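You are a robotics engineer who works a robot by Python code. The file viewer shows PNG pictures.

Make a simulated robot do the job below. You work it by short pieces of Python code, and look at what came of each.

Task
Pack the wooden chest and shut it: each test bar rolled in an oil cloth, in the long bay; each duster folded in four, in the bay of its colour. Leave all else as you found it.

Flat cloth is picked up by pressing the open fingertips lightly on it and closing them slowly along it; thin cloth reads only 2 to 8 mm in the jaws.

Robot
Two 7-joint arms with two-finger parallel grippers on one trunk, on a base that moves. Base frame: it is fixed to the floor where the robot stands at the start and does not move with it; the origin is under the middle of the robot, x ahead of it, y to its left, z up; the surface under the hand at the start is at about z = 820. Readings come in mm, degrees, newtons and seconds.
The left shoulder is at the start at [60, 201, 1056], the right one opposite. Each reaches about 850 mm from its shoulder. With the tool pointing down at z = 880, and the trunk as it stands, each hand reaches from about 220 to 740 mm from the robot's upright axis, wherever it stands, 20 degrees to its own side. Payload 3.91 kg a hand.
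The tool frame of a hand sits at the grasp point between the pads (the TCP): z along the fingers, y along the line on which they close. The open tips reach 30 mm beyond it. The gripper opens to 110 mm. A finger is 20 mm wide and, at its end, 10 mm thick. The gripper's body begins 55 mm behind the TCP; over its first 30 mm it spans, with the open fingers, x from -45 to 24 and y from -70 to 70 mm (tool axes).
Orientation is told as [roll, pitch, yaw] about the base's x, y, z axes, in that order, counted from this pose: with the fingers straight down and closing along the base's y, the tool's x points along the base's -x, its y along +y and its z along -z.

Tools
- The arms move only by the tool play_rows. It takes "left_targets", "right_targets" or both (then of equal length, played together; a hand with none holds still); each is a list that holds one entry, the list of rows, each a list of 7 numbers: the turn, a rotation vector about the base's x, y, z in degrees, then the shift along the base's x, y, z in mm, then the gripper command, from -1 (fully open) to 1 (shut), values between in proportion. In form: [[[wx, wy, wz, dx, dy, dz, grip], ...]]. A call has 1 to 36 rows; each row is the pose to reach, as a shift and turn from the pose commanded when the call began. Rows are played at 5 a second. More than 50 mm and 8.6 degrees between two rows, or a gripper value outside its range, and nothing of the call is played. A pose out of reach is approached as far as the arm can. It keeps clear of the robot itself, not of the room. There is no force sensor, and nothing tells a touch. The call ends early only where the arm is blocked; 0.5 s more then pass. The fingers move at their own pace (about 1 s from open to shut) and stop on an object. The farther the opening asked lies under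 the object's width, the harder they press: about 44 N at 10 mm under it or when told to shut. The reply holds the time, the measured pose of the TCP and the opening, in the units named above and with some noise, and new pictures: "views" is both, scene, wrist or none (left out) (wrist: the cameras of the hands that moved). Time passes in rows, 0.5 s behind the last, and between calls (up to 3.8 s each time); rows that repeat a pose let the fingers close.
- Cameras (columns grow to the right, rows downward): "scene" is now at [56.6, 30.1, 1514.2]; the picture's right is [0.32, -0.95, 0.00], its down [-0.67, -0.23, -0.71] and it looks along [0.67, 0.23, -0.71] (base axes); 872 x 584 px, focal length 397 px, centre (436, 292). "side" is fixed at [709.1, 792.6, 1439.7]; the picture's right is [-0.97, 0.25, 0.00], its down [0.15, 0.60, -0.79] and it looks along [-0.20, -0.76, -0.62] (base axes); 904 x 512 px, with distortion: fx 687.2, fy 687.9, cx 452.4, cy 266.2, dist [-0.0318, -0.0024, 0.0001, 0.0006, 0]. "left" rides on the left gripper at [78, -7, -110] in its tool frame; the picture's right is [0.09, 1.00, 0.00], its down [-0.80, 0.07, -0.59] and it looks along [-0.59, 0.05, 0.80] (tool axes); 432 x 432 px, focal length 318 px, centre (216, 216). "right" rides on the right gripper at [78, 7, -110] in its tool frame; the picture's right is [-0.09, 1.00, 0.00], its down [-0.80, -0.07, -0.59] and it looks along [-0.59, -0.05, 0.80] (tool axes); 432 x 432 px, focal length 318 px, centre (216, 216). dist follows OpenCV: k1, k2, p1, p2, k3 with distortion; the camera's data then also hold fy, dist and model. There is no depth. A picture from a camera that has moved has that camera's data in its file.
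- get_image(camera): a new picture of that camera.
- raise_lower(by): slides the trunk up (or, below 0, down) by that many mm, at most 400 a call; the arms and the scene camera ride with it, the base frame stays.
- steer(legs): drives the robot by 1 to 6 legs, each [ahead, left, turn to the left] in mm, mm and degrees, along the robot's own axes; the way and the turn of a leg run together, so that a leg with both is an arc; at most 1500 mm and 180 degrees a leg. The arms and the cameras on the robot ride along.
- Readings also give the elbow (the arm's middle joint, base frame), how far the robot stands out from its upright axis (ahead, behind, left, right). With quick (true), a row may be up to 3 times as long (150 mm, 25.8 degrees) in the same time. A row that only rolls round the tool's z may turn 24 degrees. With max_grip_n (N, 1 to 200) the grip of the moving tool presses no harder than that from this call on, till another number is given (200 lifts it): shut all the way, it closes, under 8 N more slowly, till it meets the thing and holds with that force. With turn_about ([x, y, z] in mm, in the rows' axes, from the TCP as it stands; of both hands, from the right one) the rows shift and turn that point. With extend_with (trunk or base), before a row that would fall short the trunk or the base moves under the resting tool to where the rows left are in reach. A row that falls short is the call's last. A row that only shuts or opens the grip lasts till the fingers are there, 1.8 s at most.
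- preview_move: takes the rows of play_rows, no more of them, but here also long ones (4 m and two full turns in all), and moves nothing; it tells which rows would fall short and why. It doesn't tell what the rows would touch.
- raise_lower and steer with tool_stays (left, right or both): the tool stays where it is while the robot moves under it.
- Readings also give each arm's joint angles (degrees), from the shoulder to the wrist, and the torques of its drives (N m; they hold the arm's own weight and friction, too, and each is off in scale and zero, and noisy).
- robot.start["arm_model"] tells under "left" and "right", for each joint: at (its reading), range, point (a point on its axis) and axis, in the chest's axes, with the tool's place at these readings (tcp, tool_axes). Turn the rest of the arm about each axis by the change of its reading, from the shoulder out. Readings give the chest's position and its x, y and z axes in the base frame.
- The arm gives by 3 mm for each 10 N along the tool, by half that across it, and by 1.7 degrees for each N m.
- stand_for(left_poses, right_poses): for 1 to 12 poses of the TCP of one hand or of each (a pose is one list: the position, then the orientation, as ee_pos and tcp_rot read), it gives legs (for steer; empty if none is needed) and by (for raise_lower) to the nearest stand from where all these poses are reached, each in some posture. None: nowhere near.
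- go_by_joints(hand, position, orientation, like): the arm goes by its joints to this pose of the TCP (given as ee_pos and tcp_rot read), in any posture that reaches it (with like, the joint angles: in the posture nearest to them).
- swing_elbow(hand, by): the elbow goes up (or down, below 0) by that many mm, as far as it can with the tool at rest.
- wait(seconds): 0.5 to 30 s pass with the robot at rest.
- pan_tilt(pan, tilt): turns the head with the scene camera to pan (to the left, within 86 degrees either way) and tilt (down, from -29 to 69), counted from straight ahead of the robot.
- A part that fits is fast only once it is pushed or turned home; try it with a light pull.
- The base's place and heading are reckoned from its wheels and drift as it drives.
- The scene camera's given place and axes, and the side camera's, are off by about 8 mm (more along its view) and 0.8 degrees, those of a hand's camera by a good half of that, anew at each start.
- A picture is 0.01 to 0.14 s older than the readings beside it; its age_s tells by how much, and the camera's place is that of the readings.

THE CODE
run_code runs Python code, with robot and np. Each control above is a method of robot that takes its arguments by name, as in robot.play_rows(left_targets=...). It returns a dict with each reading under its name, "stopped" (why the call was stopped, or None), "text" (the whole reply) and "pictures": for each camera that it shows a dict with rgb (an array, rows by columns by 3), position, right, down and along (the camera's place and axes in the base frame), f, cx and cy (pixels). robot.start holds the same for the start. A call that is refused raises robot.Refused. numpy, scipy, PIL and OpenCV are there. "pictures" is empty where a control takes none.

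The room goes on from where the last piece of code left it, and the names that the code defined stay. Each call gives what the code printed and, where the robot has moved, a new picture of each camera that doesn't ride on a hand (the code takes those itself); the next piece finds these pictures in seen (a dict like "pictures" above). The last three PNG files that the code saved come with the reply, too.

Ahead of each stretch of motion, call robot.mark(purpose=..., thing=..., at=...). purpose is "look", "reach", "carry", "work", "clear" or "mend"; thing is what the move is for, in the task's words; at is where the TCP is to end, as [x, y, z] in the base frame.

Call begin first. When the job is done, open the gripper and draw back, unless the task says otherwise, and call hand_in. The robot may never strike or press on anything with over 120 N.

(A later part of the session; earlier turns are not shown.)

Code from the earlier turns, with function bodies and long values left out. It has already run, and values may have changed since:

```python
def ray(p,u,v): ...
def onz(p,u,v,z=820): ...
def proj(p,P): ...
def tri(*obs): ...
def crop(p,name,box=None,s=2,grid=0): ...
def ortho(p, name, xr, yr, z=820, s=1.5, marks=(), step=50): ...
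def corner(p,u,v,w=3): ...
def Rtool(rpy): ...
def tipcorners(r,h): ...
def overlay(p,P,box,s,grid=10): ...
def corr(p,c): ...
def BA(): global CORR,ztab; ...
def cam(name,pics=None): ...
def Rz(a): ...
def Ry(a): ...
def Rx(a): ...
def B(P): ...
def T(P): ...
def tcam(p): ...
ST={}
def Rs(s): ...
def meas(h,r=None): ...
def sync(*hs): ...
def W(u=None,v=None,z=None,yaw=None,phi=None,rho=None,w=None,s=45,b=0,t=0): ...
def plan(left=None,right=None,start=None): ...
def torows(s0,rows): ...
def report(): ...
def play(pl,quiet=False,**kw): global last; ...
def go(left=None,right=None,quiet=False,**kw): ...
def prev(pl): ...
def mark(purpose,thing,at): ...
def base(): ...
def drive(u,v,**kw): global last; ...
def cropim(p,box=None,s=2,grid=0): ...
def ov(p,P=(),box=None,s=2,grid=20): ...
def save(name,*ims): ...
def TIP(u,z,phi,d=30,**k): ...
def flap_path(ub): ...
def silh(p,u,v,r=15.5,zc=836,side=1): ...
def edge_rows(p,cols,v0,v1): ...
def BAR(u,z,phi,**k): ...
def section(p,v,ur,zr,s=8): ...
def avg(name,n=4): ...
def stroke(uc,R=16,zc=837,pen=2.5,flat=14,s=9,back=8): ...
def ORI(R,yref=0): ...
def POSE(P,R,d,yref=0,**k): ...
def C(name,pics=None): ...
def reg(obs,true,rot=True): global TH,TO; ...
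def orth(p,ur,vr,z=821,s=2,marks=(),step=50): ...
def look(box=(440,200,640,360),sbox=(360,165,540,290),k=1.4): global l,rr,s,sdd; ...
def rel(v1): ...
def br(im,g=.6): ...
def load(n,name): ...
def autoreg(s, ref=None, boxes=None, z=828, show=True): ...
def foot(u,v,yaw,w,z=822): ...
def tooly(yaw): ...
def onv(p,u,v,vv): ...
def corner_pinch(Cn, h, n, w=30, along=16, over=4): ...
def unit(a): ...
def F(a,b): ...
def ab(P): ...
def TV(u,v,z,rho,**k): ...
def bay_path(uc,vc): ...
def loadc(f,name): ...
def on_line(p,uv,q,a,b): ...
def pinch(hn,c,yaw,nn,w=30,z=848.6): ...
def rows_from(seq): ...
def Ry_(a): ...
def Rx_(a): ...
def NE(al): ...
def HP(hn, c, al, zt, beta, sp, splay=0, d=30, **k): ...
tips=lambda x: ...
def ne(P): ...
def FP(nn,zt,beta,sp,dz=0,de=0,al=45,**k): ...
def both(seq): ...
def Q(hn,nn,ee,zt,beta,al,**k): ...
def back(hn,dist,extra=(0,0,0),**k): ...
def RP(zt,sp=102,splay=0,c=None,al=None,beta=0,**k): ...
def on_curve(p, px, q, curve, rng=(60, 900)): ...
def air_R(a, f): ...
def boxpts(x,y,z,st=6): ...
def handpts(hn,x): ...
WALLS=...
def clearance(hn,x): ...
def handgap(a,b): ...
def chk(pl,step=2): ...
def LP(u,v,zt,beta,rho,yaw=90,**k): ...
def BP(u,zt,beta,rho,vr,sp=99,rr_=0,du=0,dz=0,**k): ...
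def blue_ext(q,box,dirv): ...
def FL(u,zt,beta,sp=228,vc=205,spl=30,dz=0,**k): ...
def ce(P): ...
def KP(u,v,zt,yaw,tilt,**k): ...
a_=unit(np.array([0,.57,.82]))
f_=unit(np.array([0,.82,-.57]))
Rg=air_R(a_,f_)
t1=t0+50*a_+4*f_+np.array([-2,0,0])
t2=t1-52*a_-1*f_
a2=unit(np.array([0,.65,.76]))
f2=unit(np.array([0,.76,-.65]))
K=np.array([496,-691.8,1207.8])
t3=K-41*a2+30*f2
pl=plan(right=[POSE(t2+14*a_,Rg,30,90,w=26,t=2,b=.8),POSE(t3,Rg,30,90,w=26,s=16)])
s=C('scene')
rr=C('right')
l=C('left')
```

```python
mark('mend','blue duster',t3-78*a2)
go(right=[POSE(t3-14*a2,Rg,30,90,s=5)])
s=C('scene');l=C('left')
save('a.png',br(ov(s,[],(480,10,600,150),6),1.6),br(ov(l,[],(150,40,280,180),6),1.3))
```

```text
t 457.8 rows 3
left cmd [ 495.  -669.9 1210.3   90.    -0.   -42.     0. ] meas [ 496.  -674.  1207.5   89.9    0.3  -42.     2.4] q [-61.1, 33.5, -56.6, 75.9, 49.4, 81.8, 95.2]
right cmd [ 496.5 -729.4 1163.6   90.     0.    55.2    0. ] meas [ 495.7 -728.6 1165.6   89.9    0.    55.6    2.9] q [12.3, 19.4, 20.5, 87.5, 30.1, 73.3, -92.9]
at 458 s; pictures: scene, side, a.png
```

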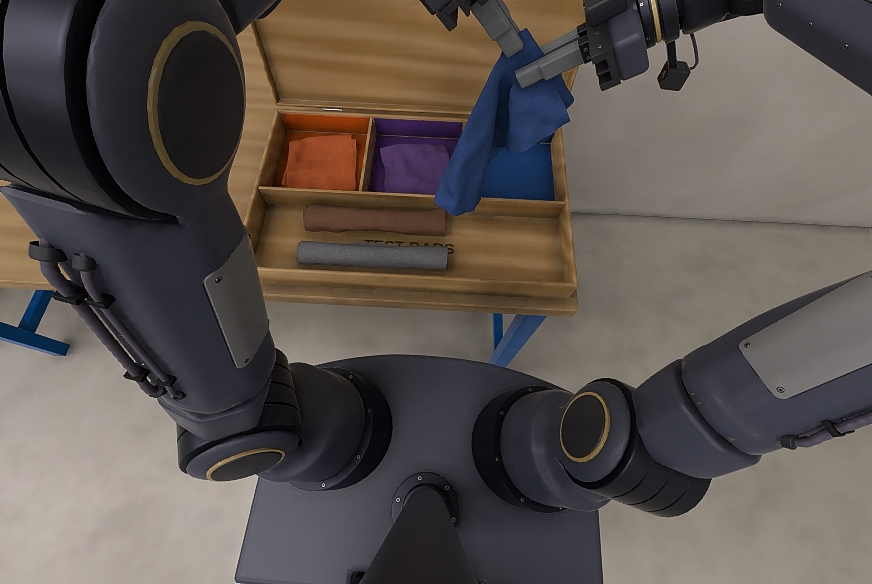

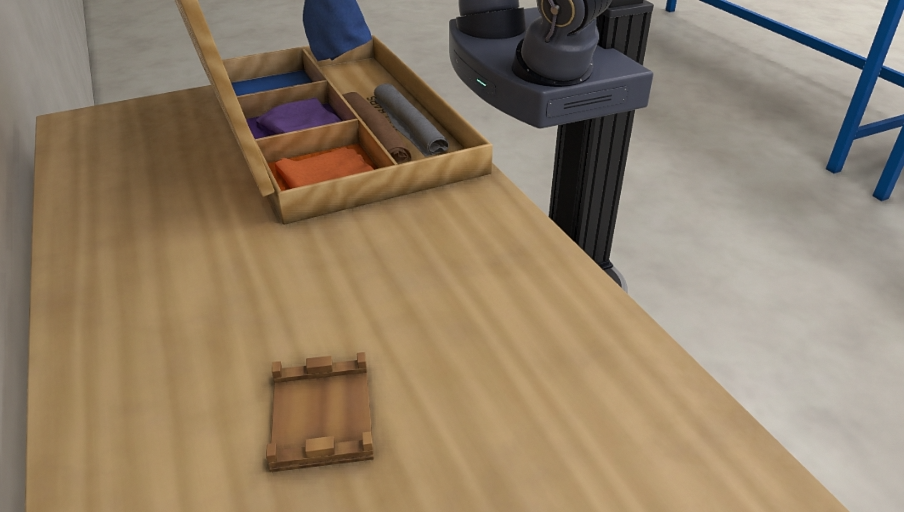

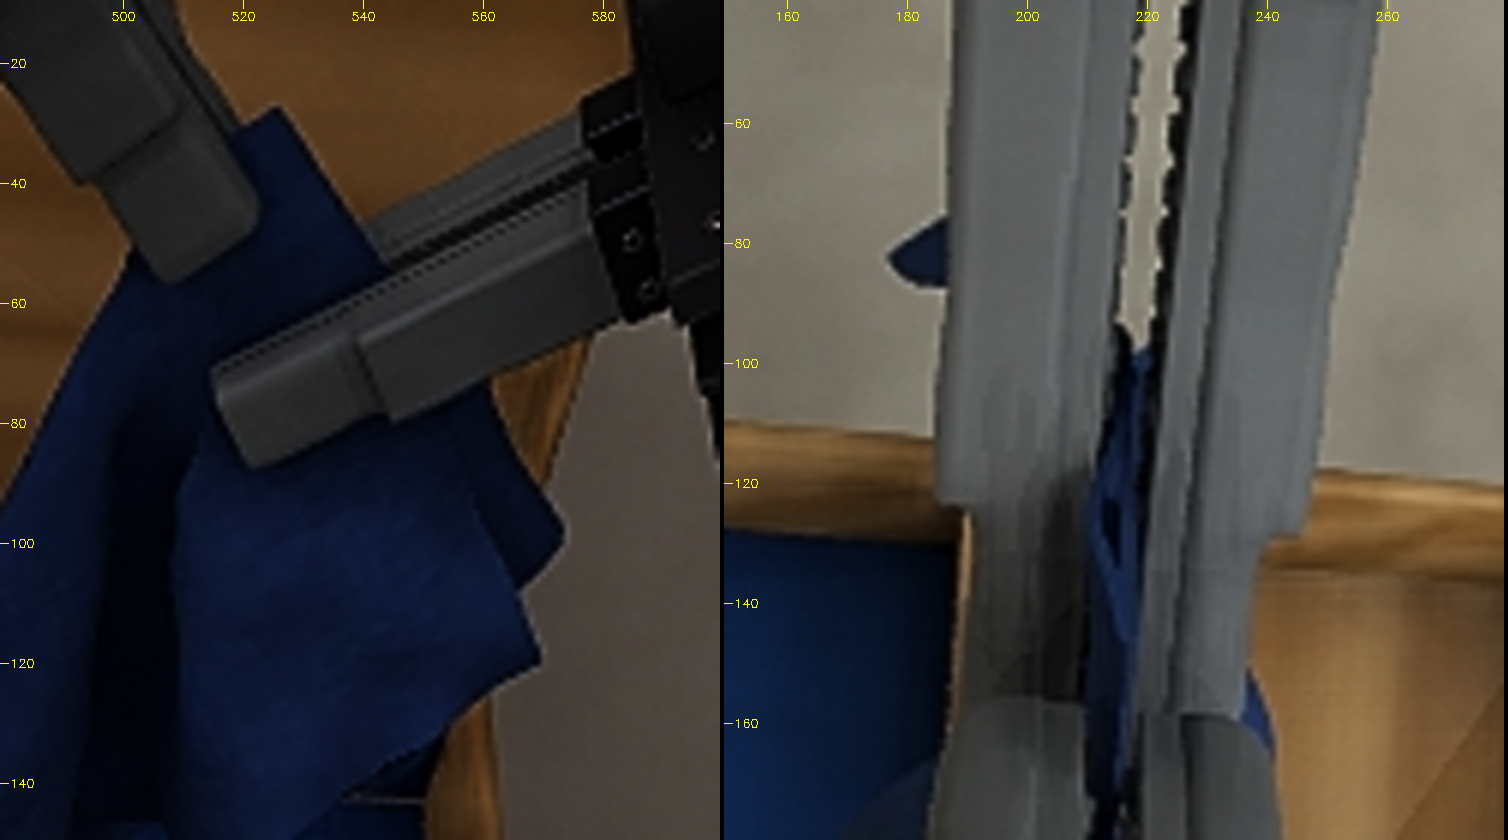

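```python
go(right=[W(t=1),POSE(t3-34*a2,Rg,30,90,s=5)],max_grip_n=1)
s=C('scene');l=C('left')
save('a.png',br(ov(s,[],(480,10,600,150),6),1.6),br(ov(l,[],(150,40,280,180),6),1.3))
```

```text
t 460.7 rows 5
left cmd [ 495.  -669.9 1210.3   90.    -0.   -42.     0. ] meas [ 496.2 -673.9 1207.9   89.9    0.2  -42.     2.4] q [-61.1, 33.5, -56.6, 75.9, 49.4, 81.8, 95.3]
right cmd [ 496.5 -742.4 1148.4   90.     0.    55.2    0. ] meas [ 495.8 -742.2 1151.2   90.1    0.2   55.4    3.1] q [14.4, 19.9, 19.8, 88.7, 30.0, 73.5, -96.1]
at 461 s; pictures: scene, side, a.png
```

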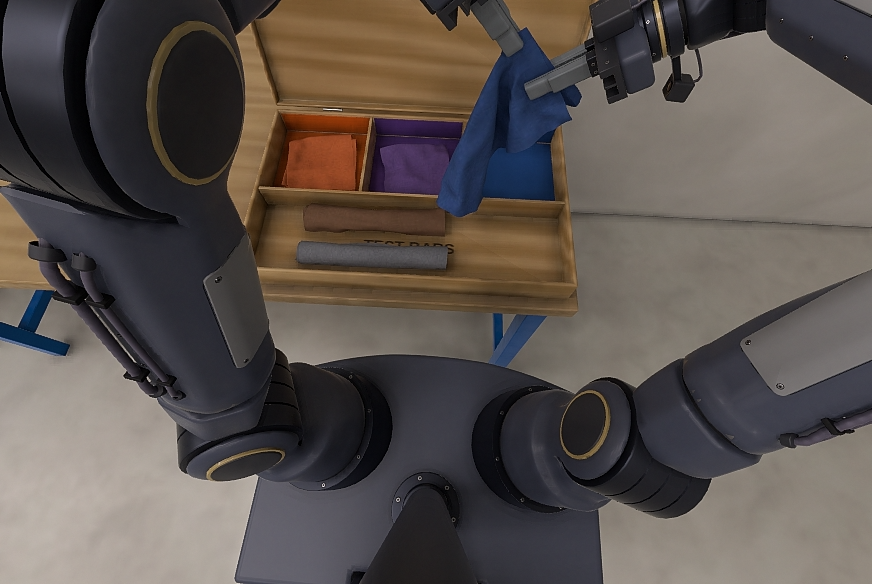

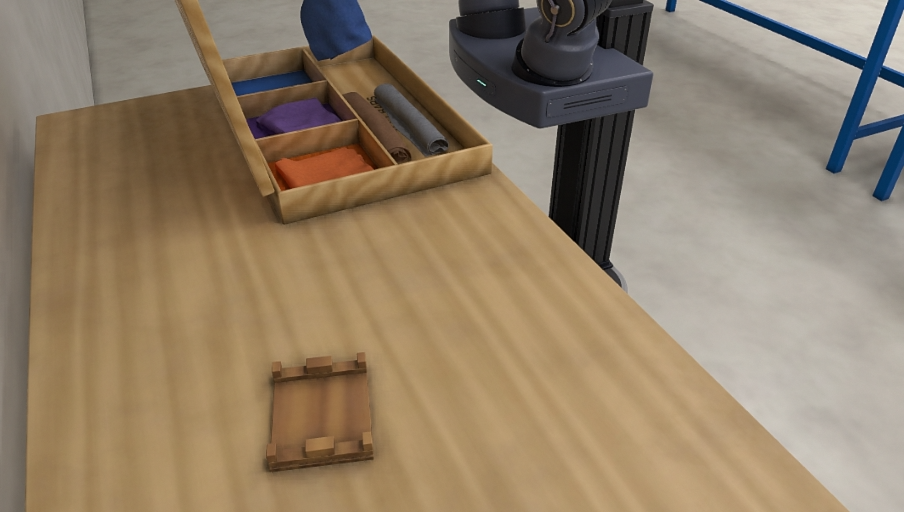

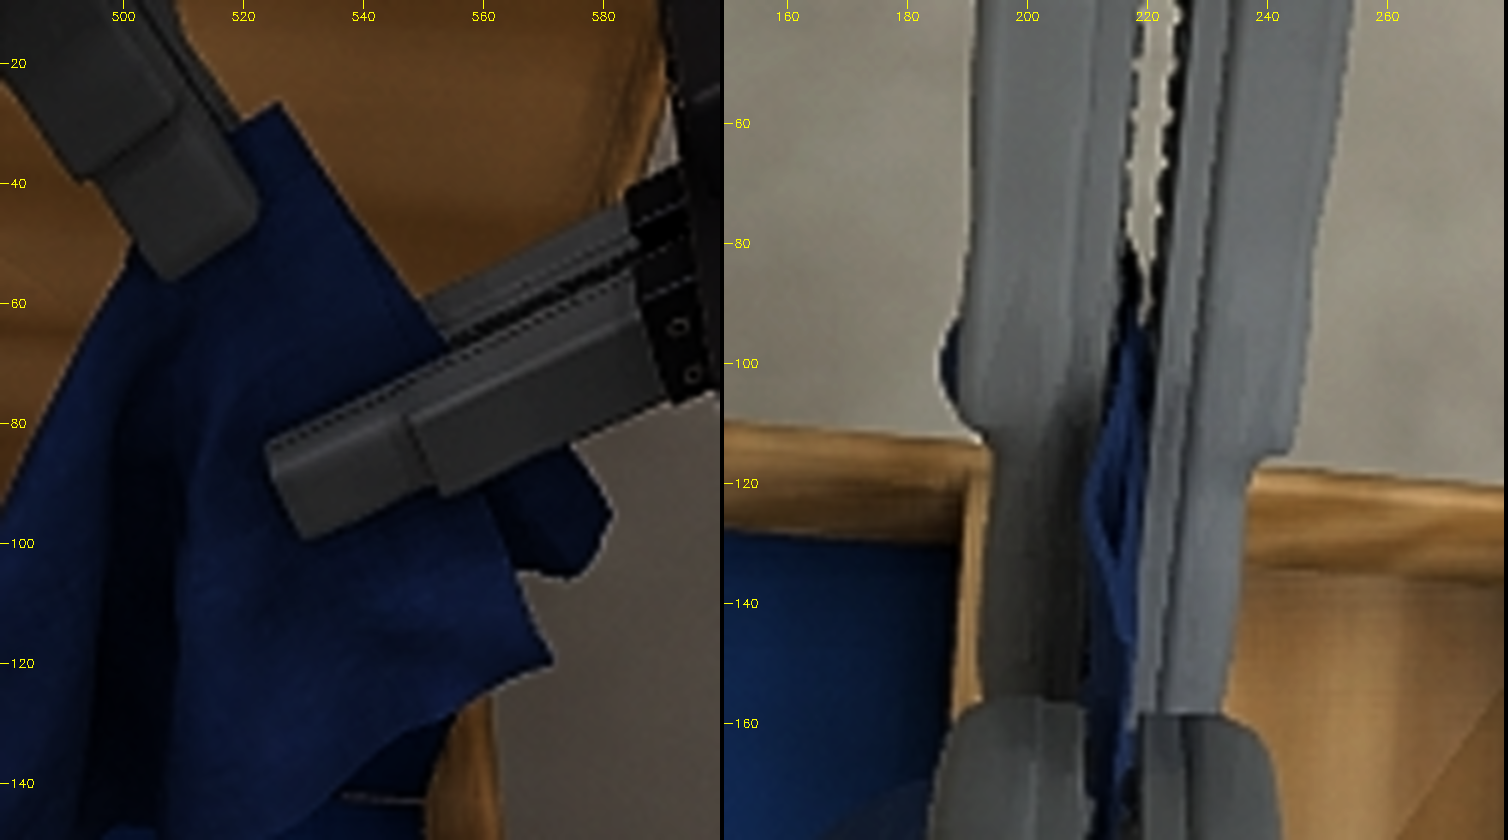

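```python
go(right=[POSE(t3-66*a2+3*f2,Rg,30,90,s=6)])
s=C('scene');l=C('left');rr=C('right')
save('a.png',br(ov(s,[],(490,10,610,150),6),1.6),br(ov(l,[],(150,40,280,180),6),1.3)); save('b.png',br(ov(rr,[],(120,40,320,270),3.5),1.6))
```

```text
t 463.5 rows 6
left cmd [ 495.  -669.9 1210.3   90.    -0.   -42.     0. ] meas [ 496.2 -673.6 1208.    89.9    0.2  -42.     2.4] q [-61.1, 33.5, -56.6, 75.9, 49.4, 81.8, 95.2]
right cmd [ 496.5 -760.9 1122.2   90.     0.    55.2    0. ] meas [ 496.5 -759.9 1123.4   90.1    0.1   55.4    3.2] q [17.2, 21.1, 18.9, 90.6, 30.0, 73.0, -100.7]
at 464 s; pictures: scene, side, a.png, b.png
```

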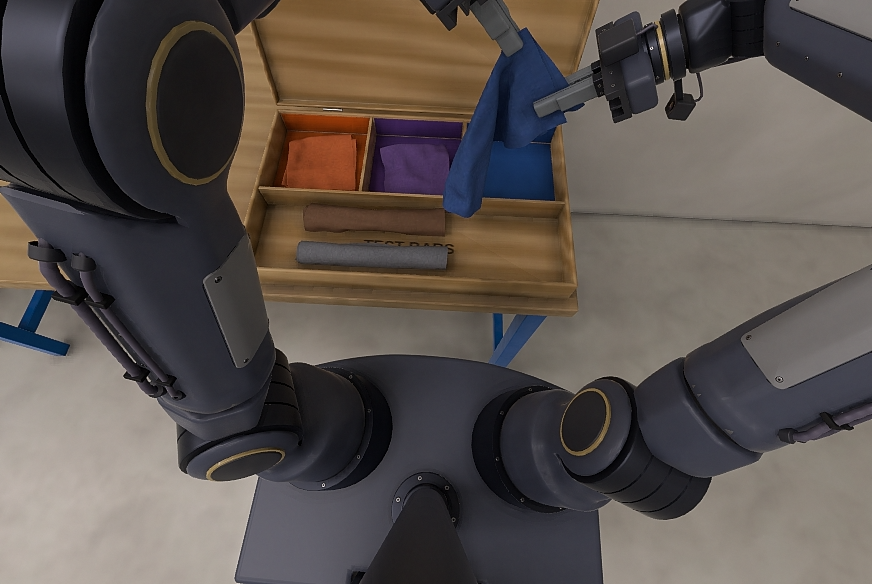

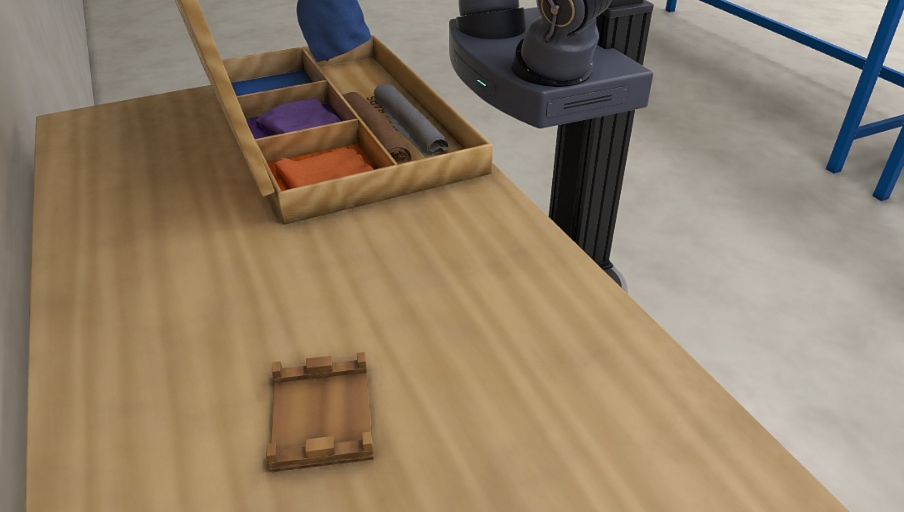

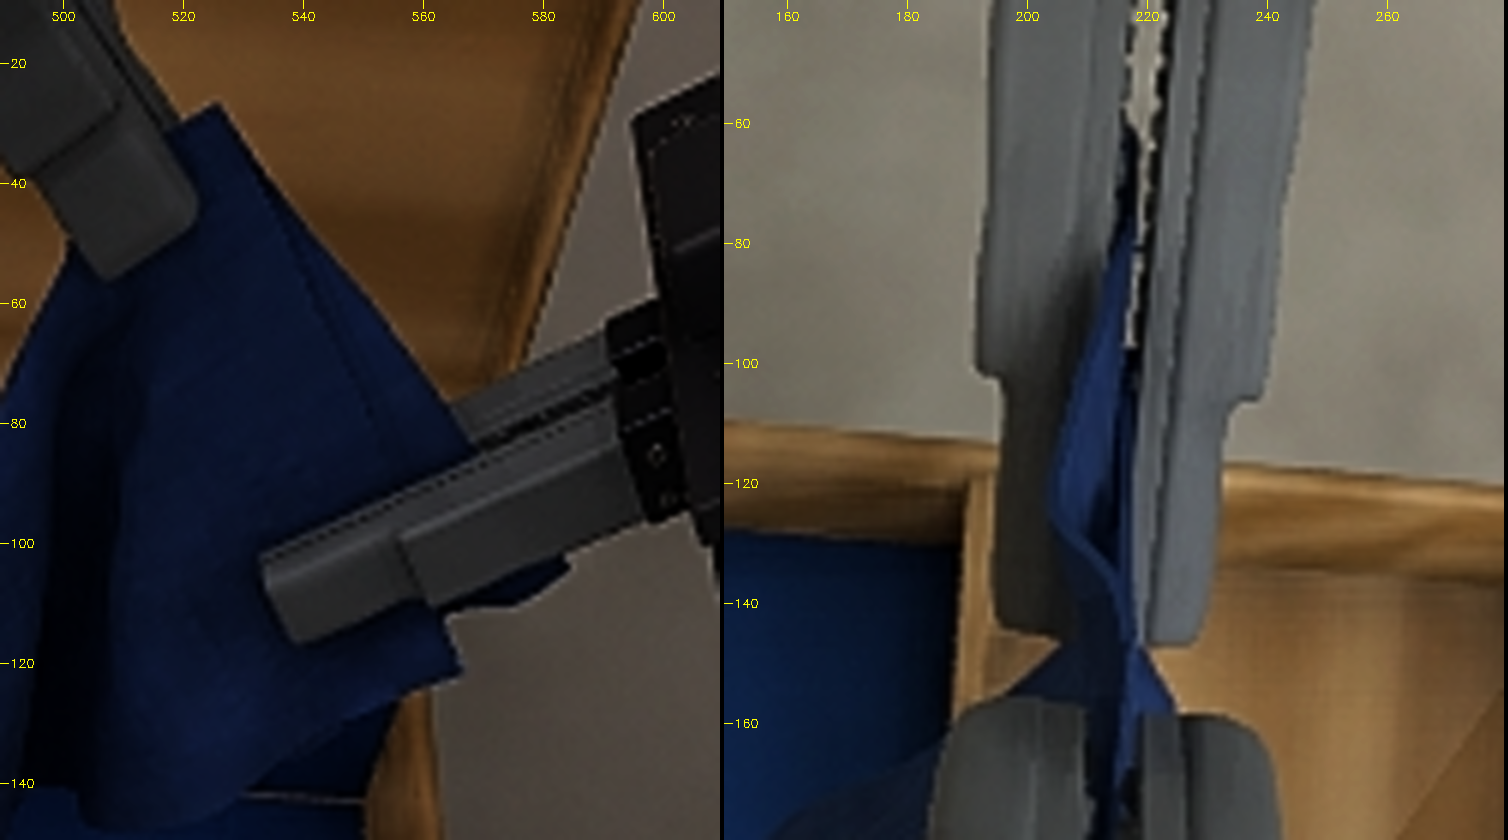

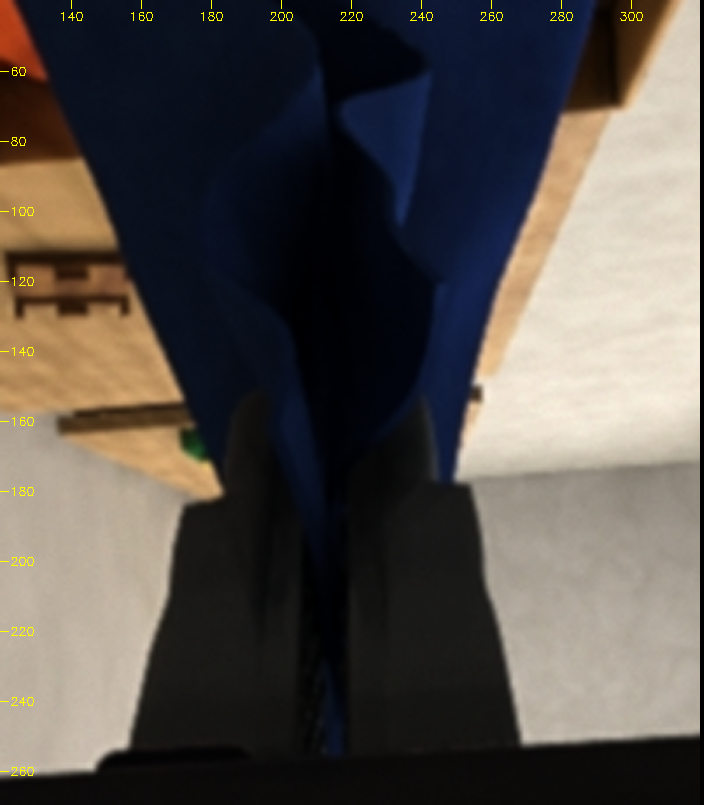

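```python
go(right=[POSE(t3-58*a2+3*f2,Rg,30,90,s=5),W(t=2)],max_grip_n=200,quiet=True)
d0=np.linalg.norm(tips(meas('left'))-tips(meas('right'))); print('tips apart',d0, tips(meas('right'))-tips(meas('left')))
L=[LP(485,-700,1178,0,-58,s=25,b=1),LP(470,-708,1160,0,-74,s=25)]
R_=[LP(487,-772,1128,0,27,s=25,b=1),LP(470,-797,1142,0,0,s=25)]
pl=plan(left=L,right=R_); print([round(np.linalg.norm(tips(a)-tips(b))) for a,b in zip(pl['left'],pl['right'])],handgap(pl['left'][-1],pl['right'][-1]))
```

```text
tips apart 86.2814758334081 [ -0.4 -41.7 -75.5]
[85, 85, 85, 86, 87, 88, 91] 71
at 465 s; pictures: scene, side
```

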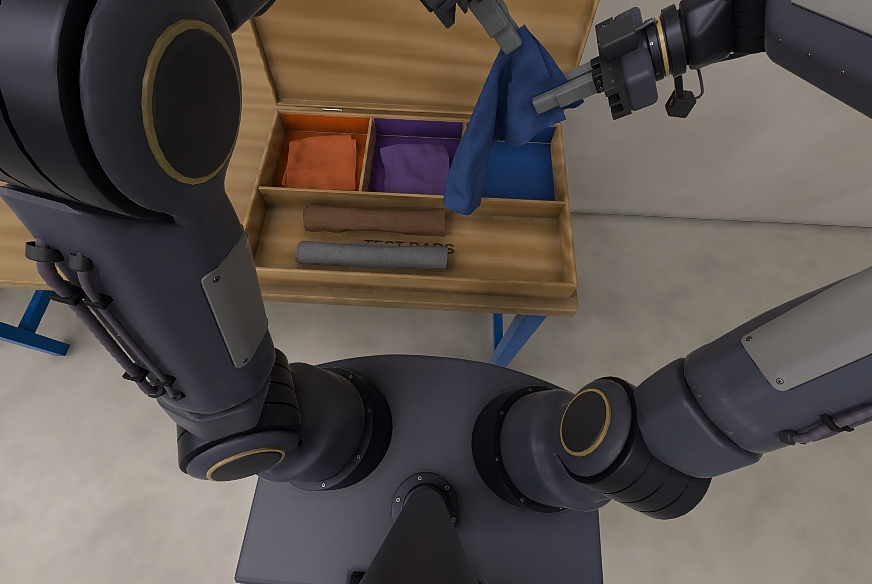

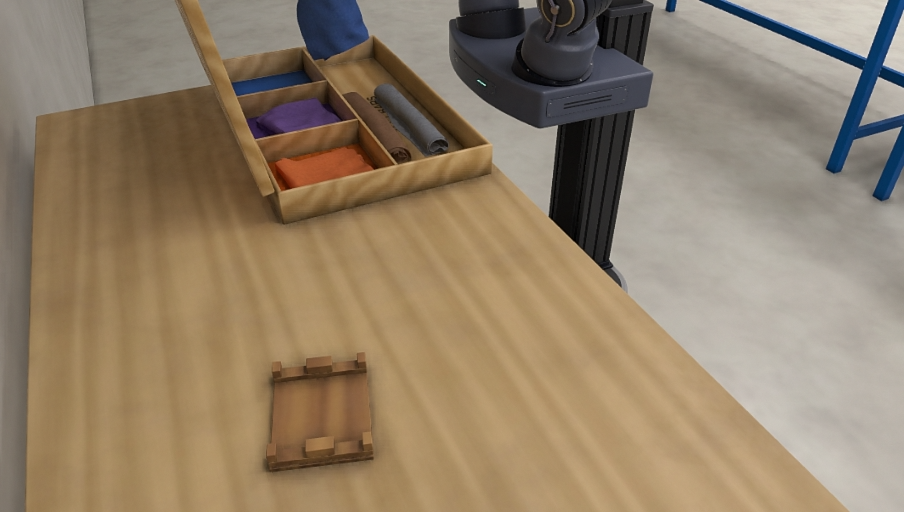

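```python
L=[LP(485,-700,1178,0,-58,s=25,b=1),LP(470,-708,1158,0,-74,s=25)]
R_=[LP(487,-769,1129,0,27,s=25,b=1),LP(470,-793,1142,0,0,s=25)]
pl=plan(left=L,right=R_); print([round(np.linalg.norm(tips(a)-tips(b))) for a,b in zip(pl['left'],pl['right'])])
mark('mend','blue duster',pl['right'][-1]); play(pl)
```

```text
[85, 83, 83, 83, 83, 84, 86]
t 467.2 rows 7
left cmd [ 470.  -679.2 1166.3   90.     0.   -74.     0. ] meas [ 471.  -679.7 1165.1   90.3   -0.5  -73.7    2.4] q [-50.4, 28.0, -45.8, 101.8, 79.9, 74.0, 63.4]
right cmd [ 470. -793. 1172.   90.    0.   -0.    0.] meas [ 470.3 -794.3 1171.3   90.1   -0.2    0.1    2.5] q [-10.3, 17.1, 15.2, 79.8, -22.5, 92.2, -65.5]
at 467 s; pictures: scene, side
```

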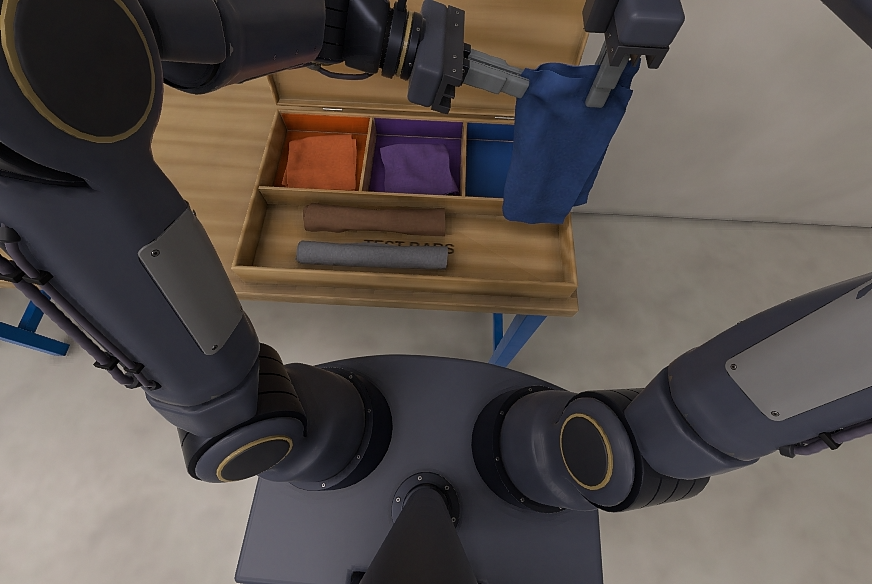

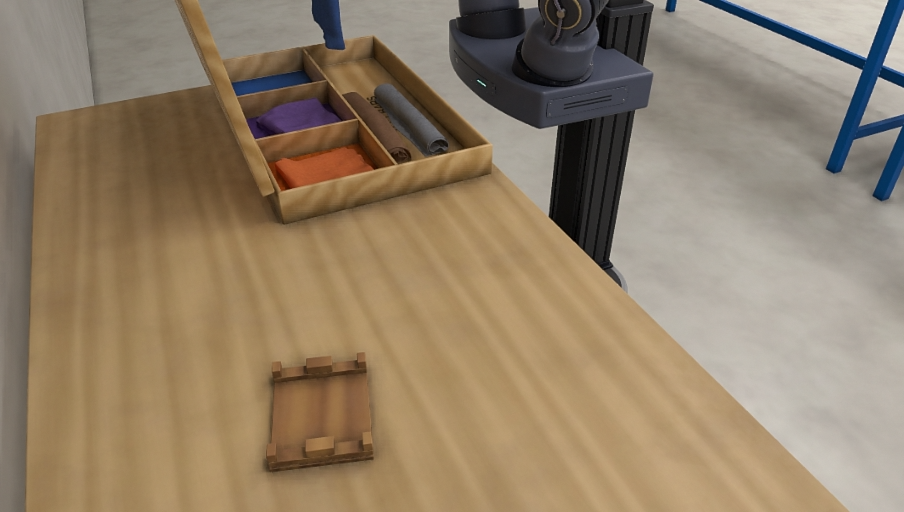

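```python
s=C('scene');rr=C('right');l=C('left');sdd=C('side')
save('a.png',br(ov(s,[],(480,40,640,240),4),1.6),br(ov(rr,[],(120,0,320,260),3),1.2)); save('b.png',br(ov(l,[],(150,0,290,180),5),1.3))
```

```text
at 468 s; pictures: a.png, b.png
```

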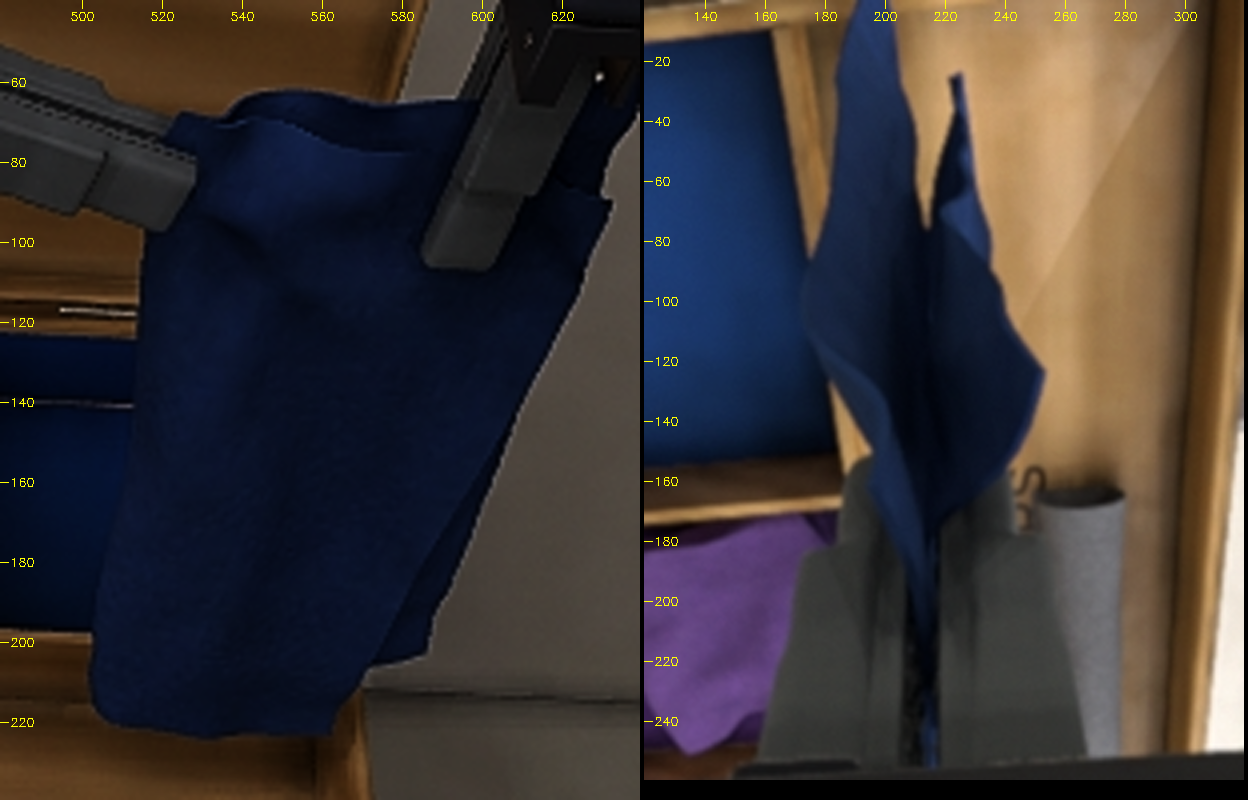

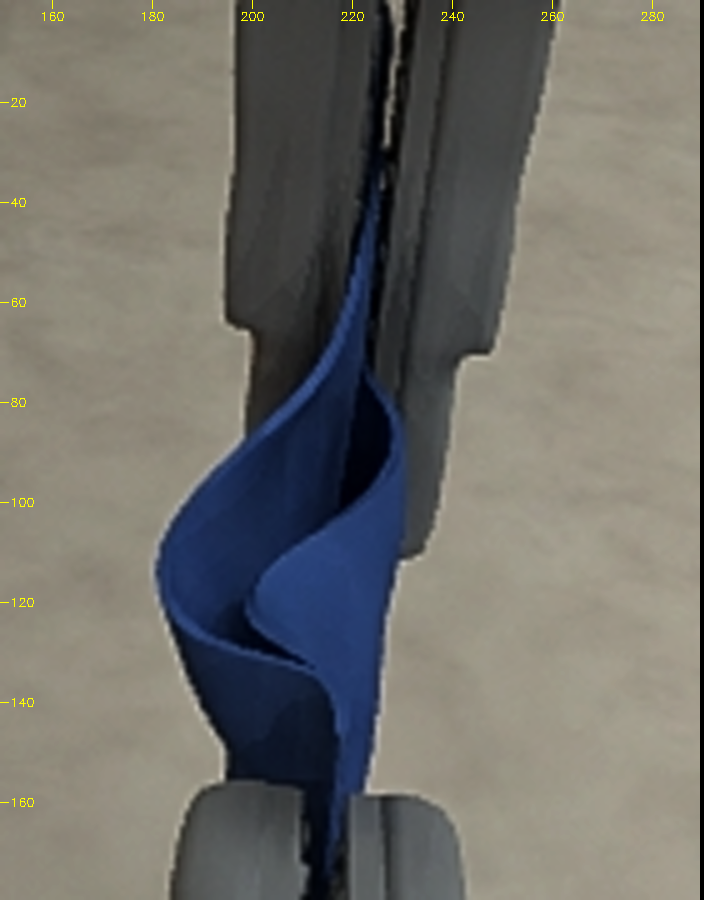

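```python
report()
look(box=(400,60,700,360),sbox=(380,40,700,330))
save('c.png',ov(sdd,[],(0,0,904,512),1,50),ov(s,[],(0,0,872,584),1,50))
```

```text
left cmd [ 470.  -679.2 1166.3   90.     0.   -74.     0. ] meas [ 471.  -679.7 1165.1   90.3   -0.5  -73.7    2.4] q [-50.4, 28.0, -45.8, 101.8, 79.9, 74.0, 63.4]
right cmd [ 470. -793. 1172.   90.    0.   -0.    0.] meas [ 470.3 -794.3 1171.3   90.1   -0.2    0.1    2.5] q [-10.3, 17.1, 15.2, 79.8, -22.5, 92.2, -65.5]
at 468 s; pictures: a.png, b.png, c.png
```

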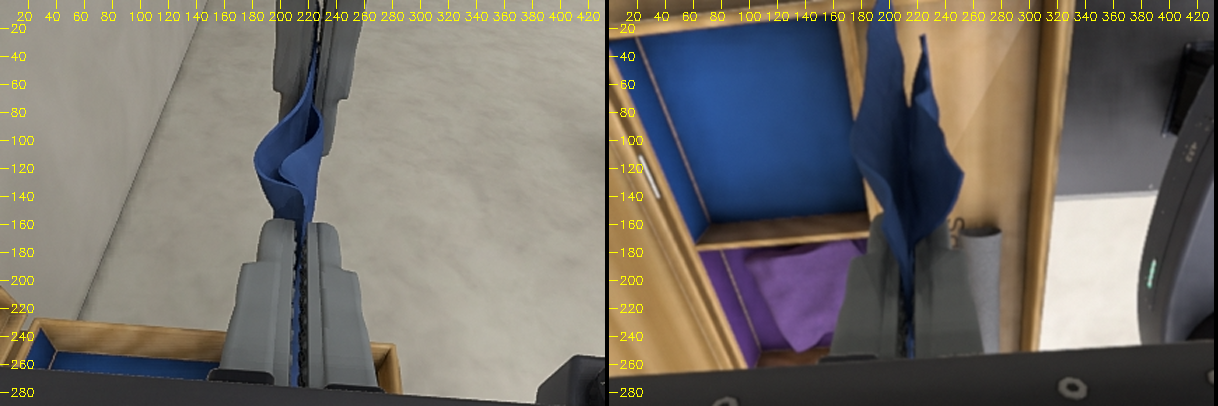

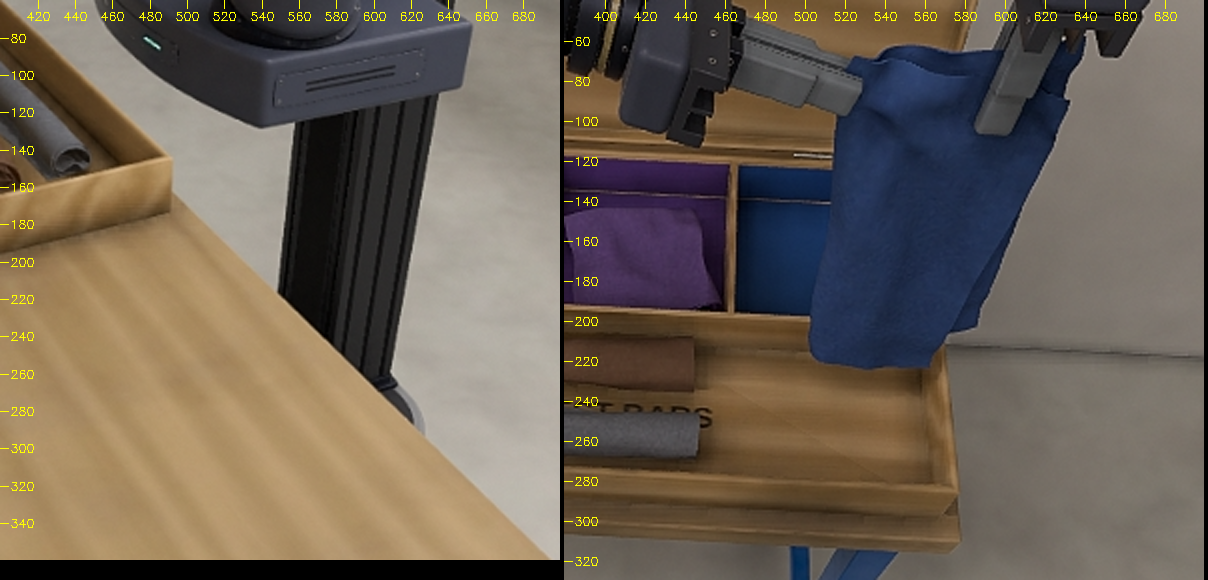

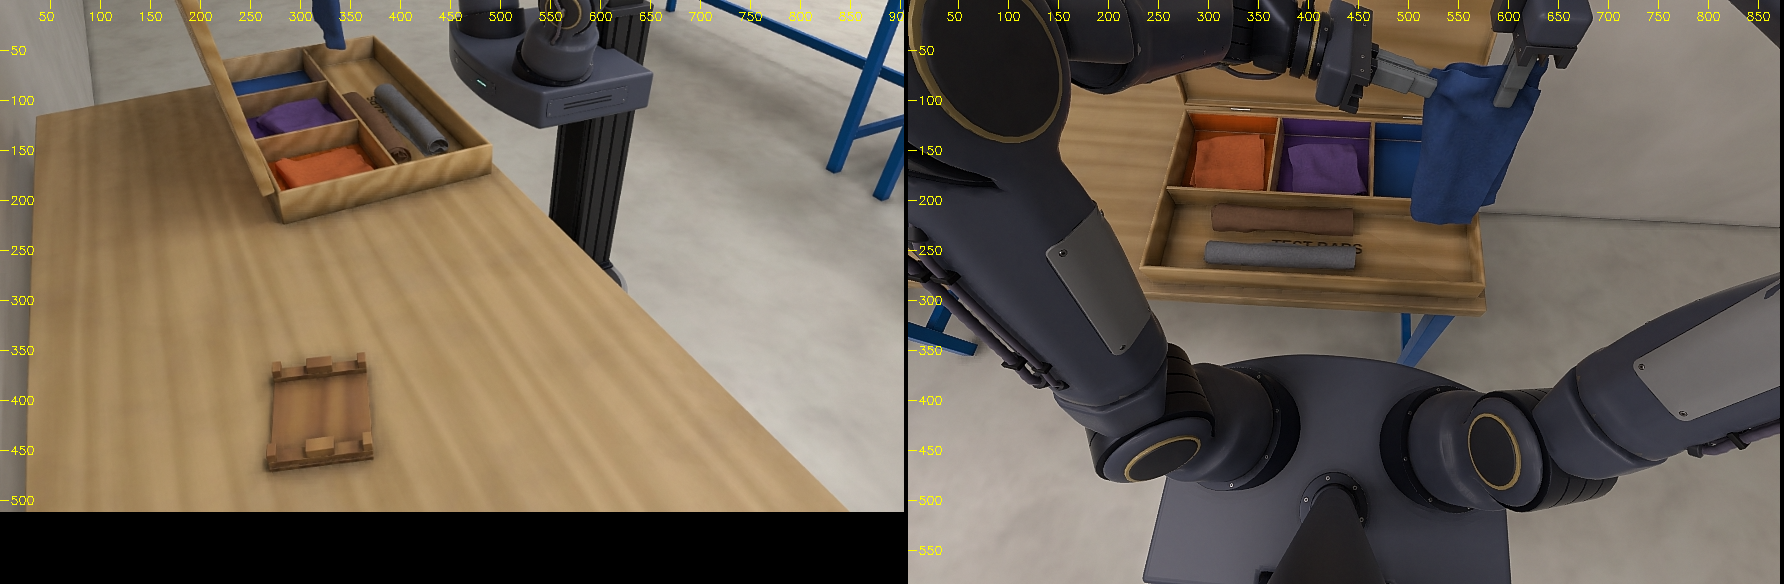

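```python
s=avg('scene');rr=avg('right');sdd=avg('side')
save('a.png',ov(dict(s,rgb=br(s['rgb'])),[],(490,40,660,240),4,10),ov(dict(rr,rgb=br(rr['rgb'])),[],(160,0,280,200),4,10))
save('b.png',ov(dict(sdd,rgb=br(sdd['rgb'])),[],(290,0,390,80),7,10))
def onu(p,a,b,u):
    o,d=ray(p,a,b); return o+d*(u-o[0])/d[0]
for px in [(562,223),(586,202),(503,217),(637,63),(631,89),(520,70)]: print(px,onu(s,*px,470).round())
print(WALLS)
```

```text
(562, 223) [ 470. -836.  880.]
(586, 202) [ 470. -856.  945.]
(503, 217) [ 470. -729.  888.]
(637, 63) [ 470. -821. 1190.]
(631, 89) [ 470. -829. 1158.]
(520, 70) [ 470. -698. 1174.]
{'left': ((341, 708), (-277, -268), (820, 875.4)), 'right': ((341, 708), (-853, -845), (820, 875.4)), 'front': ((341, 348), (-853, -267), (820, 875.4)), 'back': ((701, 708), (-853, -267), (820, 875.4)), 'div': ((513, 520), (-853, -267), (820, 875.4)), 'd1': ((513, 708), (-468, -460), (820, 875.4)), 'd2': ((513, 708), (-660, -652), (820, 875.4))}
at 468 s; pictures: a.png, b.png
```

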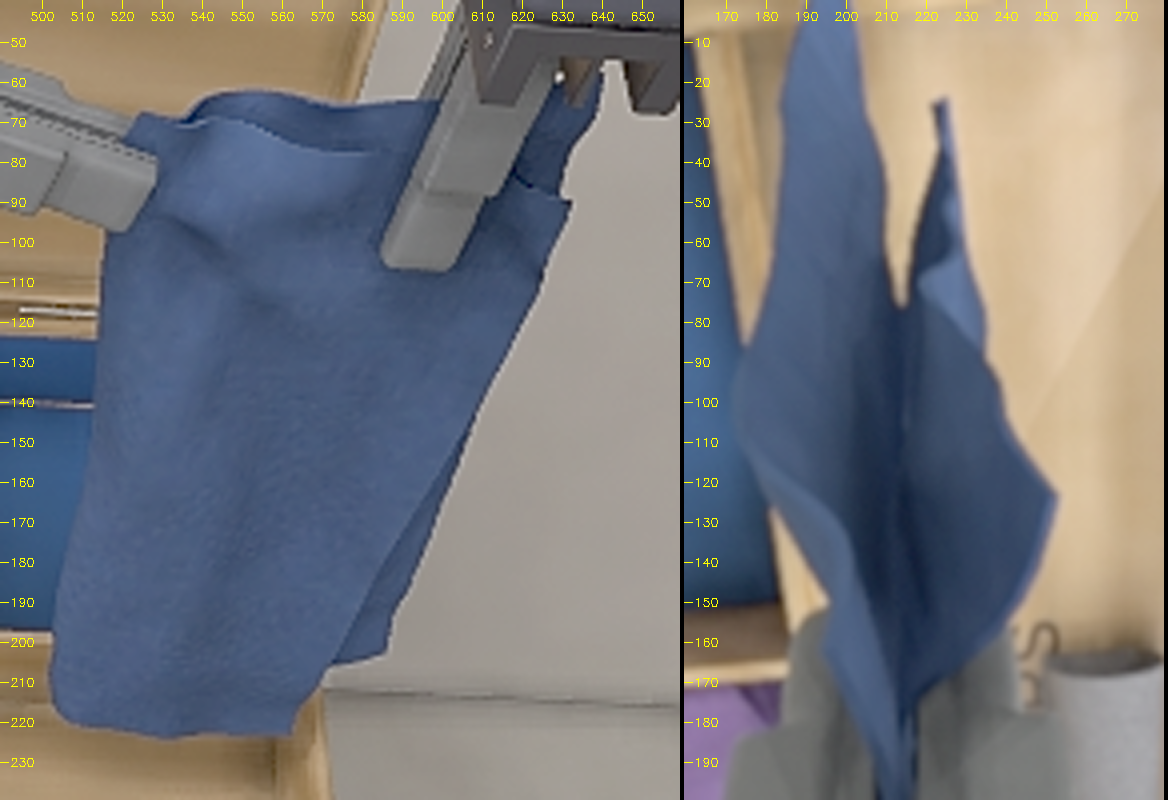

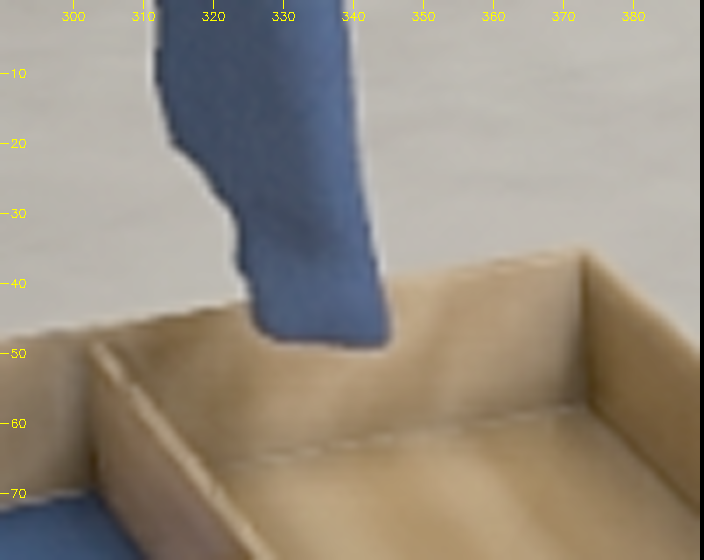

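```python
seq=[BP(445,1105,0,-74,-766,sp=84,dz=20,s=30,b=.9),
     BP(445,1062,2,-72,-766,sp=84,dz=20,s=26,b=.9),
     BP(495,1003,6,-68,-768,sp=84,dz=20,s=28,b=.9),
     BP(560,935,8,-60,-774,sp=84,dz=21,s=28,b=.9),
     BP(603,872,7,-48,-781,sp=82,dz=26,s=24,b=.9),
     BP(614,834,6,-41,-784,sp=81,dz=29,s=14)]
pl=both(seq); chk(pl); prev(pl)
```

```text
0 ([456.0, -694.0, 1140.0], (225.9, 'body', 'lid')) ([456.0, -778.0, 1121.0], (236.4, 'body', 'lid')) 68
2 ([445.0, -682.0, 1095.0], (207.0, 'body', 'div')) ([445.0, -766.0, 1075.0], (207.4, 'finger', 'div')) 66
4 ([472.0, -683.0, 1051.0], (164.7, 'body', 'div')) ([472.0, -767.0, 1031.0], (158.8, 'finger', 'div')) 66
6 ([508.0, -685.0, 1010.0], (124.9, 'finger', 'div')) ([508.0, -769.0, 990.0], (114.0, 'finger', 'div')) 66
8 ([545.0, -689.0, 971.0], (86.6, 'finger', 'div')) ([545.0, -773.0, 950.0], (74.5, 'finger', 'div')) 65
10 ([576.0, -694.0, 934.0], (56.5, 'finger', 'd2')) ([576.0, -777.0, 911.0], (56.4, 'finger', 'div')) 63
12 ([599.0, -698.0, 901.0], (33.4, 'finger', 'd2')) ([599.0, -781.0, 875.0], (54.5, 'finger', 'right')) 59
14 ([610.0, -702.0, 875.0], (17.6, 'finger', 'd2')) ([610.0, -783.0, 847.0], (49.6, 'body', 'div')) 44
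15 ([614.0, -703.0, 863.0], (12.2, 'finger', 'd2')) ([614.0, -784.0, 834.0], (39.0, 'body', 'div')) 37
every row is in reach
at 468 s; pictures: scene, side
```

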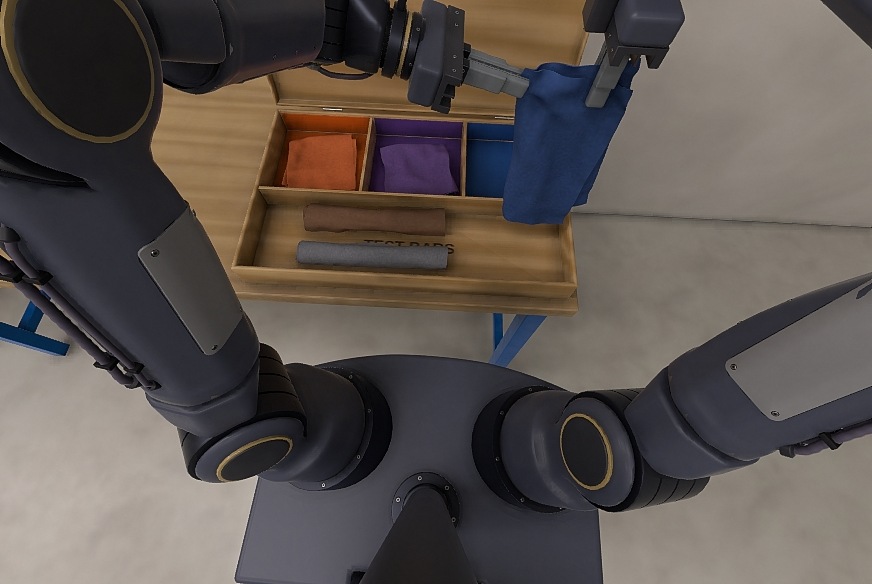

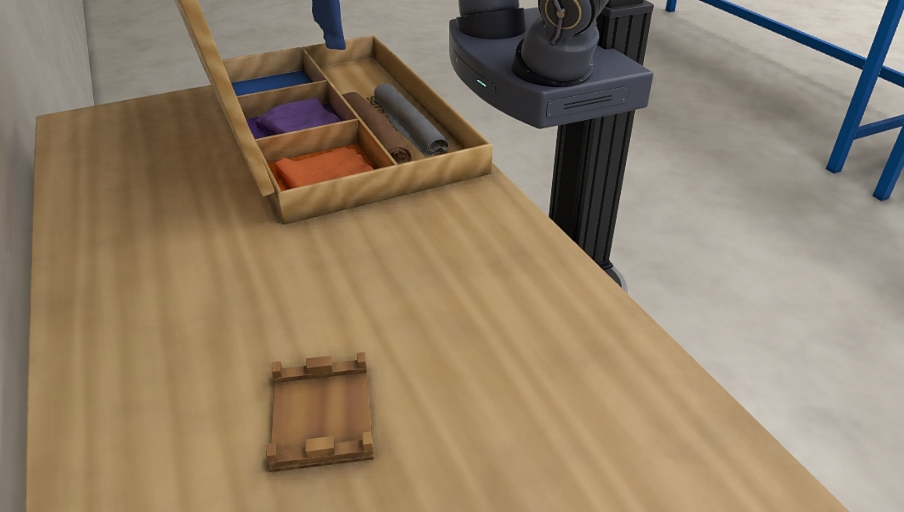

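```python
seq[0]=BP(452,1126,0,-74,-764,sp=84,dz=21,s=18,b=.7)
seq[1]=BP(445,1062,2,-72,-764,sp=84,dz=21,s=24,b=.9)
pl=both(seq)
mark('mend','blue duster',pl['right'][-1])
play(pl); look(box=(220,10,400,130),sbox=(400,60,620,290))
```

```text
t 471.8 rows 17
left cmd [ 611.6 -683.3  885.5   86.1   -4.5  -41.2    0. ] meas [ 611.2 -684.8  884.5   86.    -4.7  -41.2    2.4] q [-37.6, 69.5, -46.9, 77.0, 79.6, 61.5, 54.6]
right cmd [ 610.9 -784.   863.8   90.    -6.    -0.     0. ] meas [ 610.4 -785.9  864.6   90.    -6.3    0.1    2.5] q [-2.9, 52.6, 5.7, 80.1, -34.1, 48.2, -63.1]
at 472 s; pictures: scene, side, a.png, b.png
```

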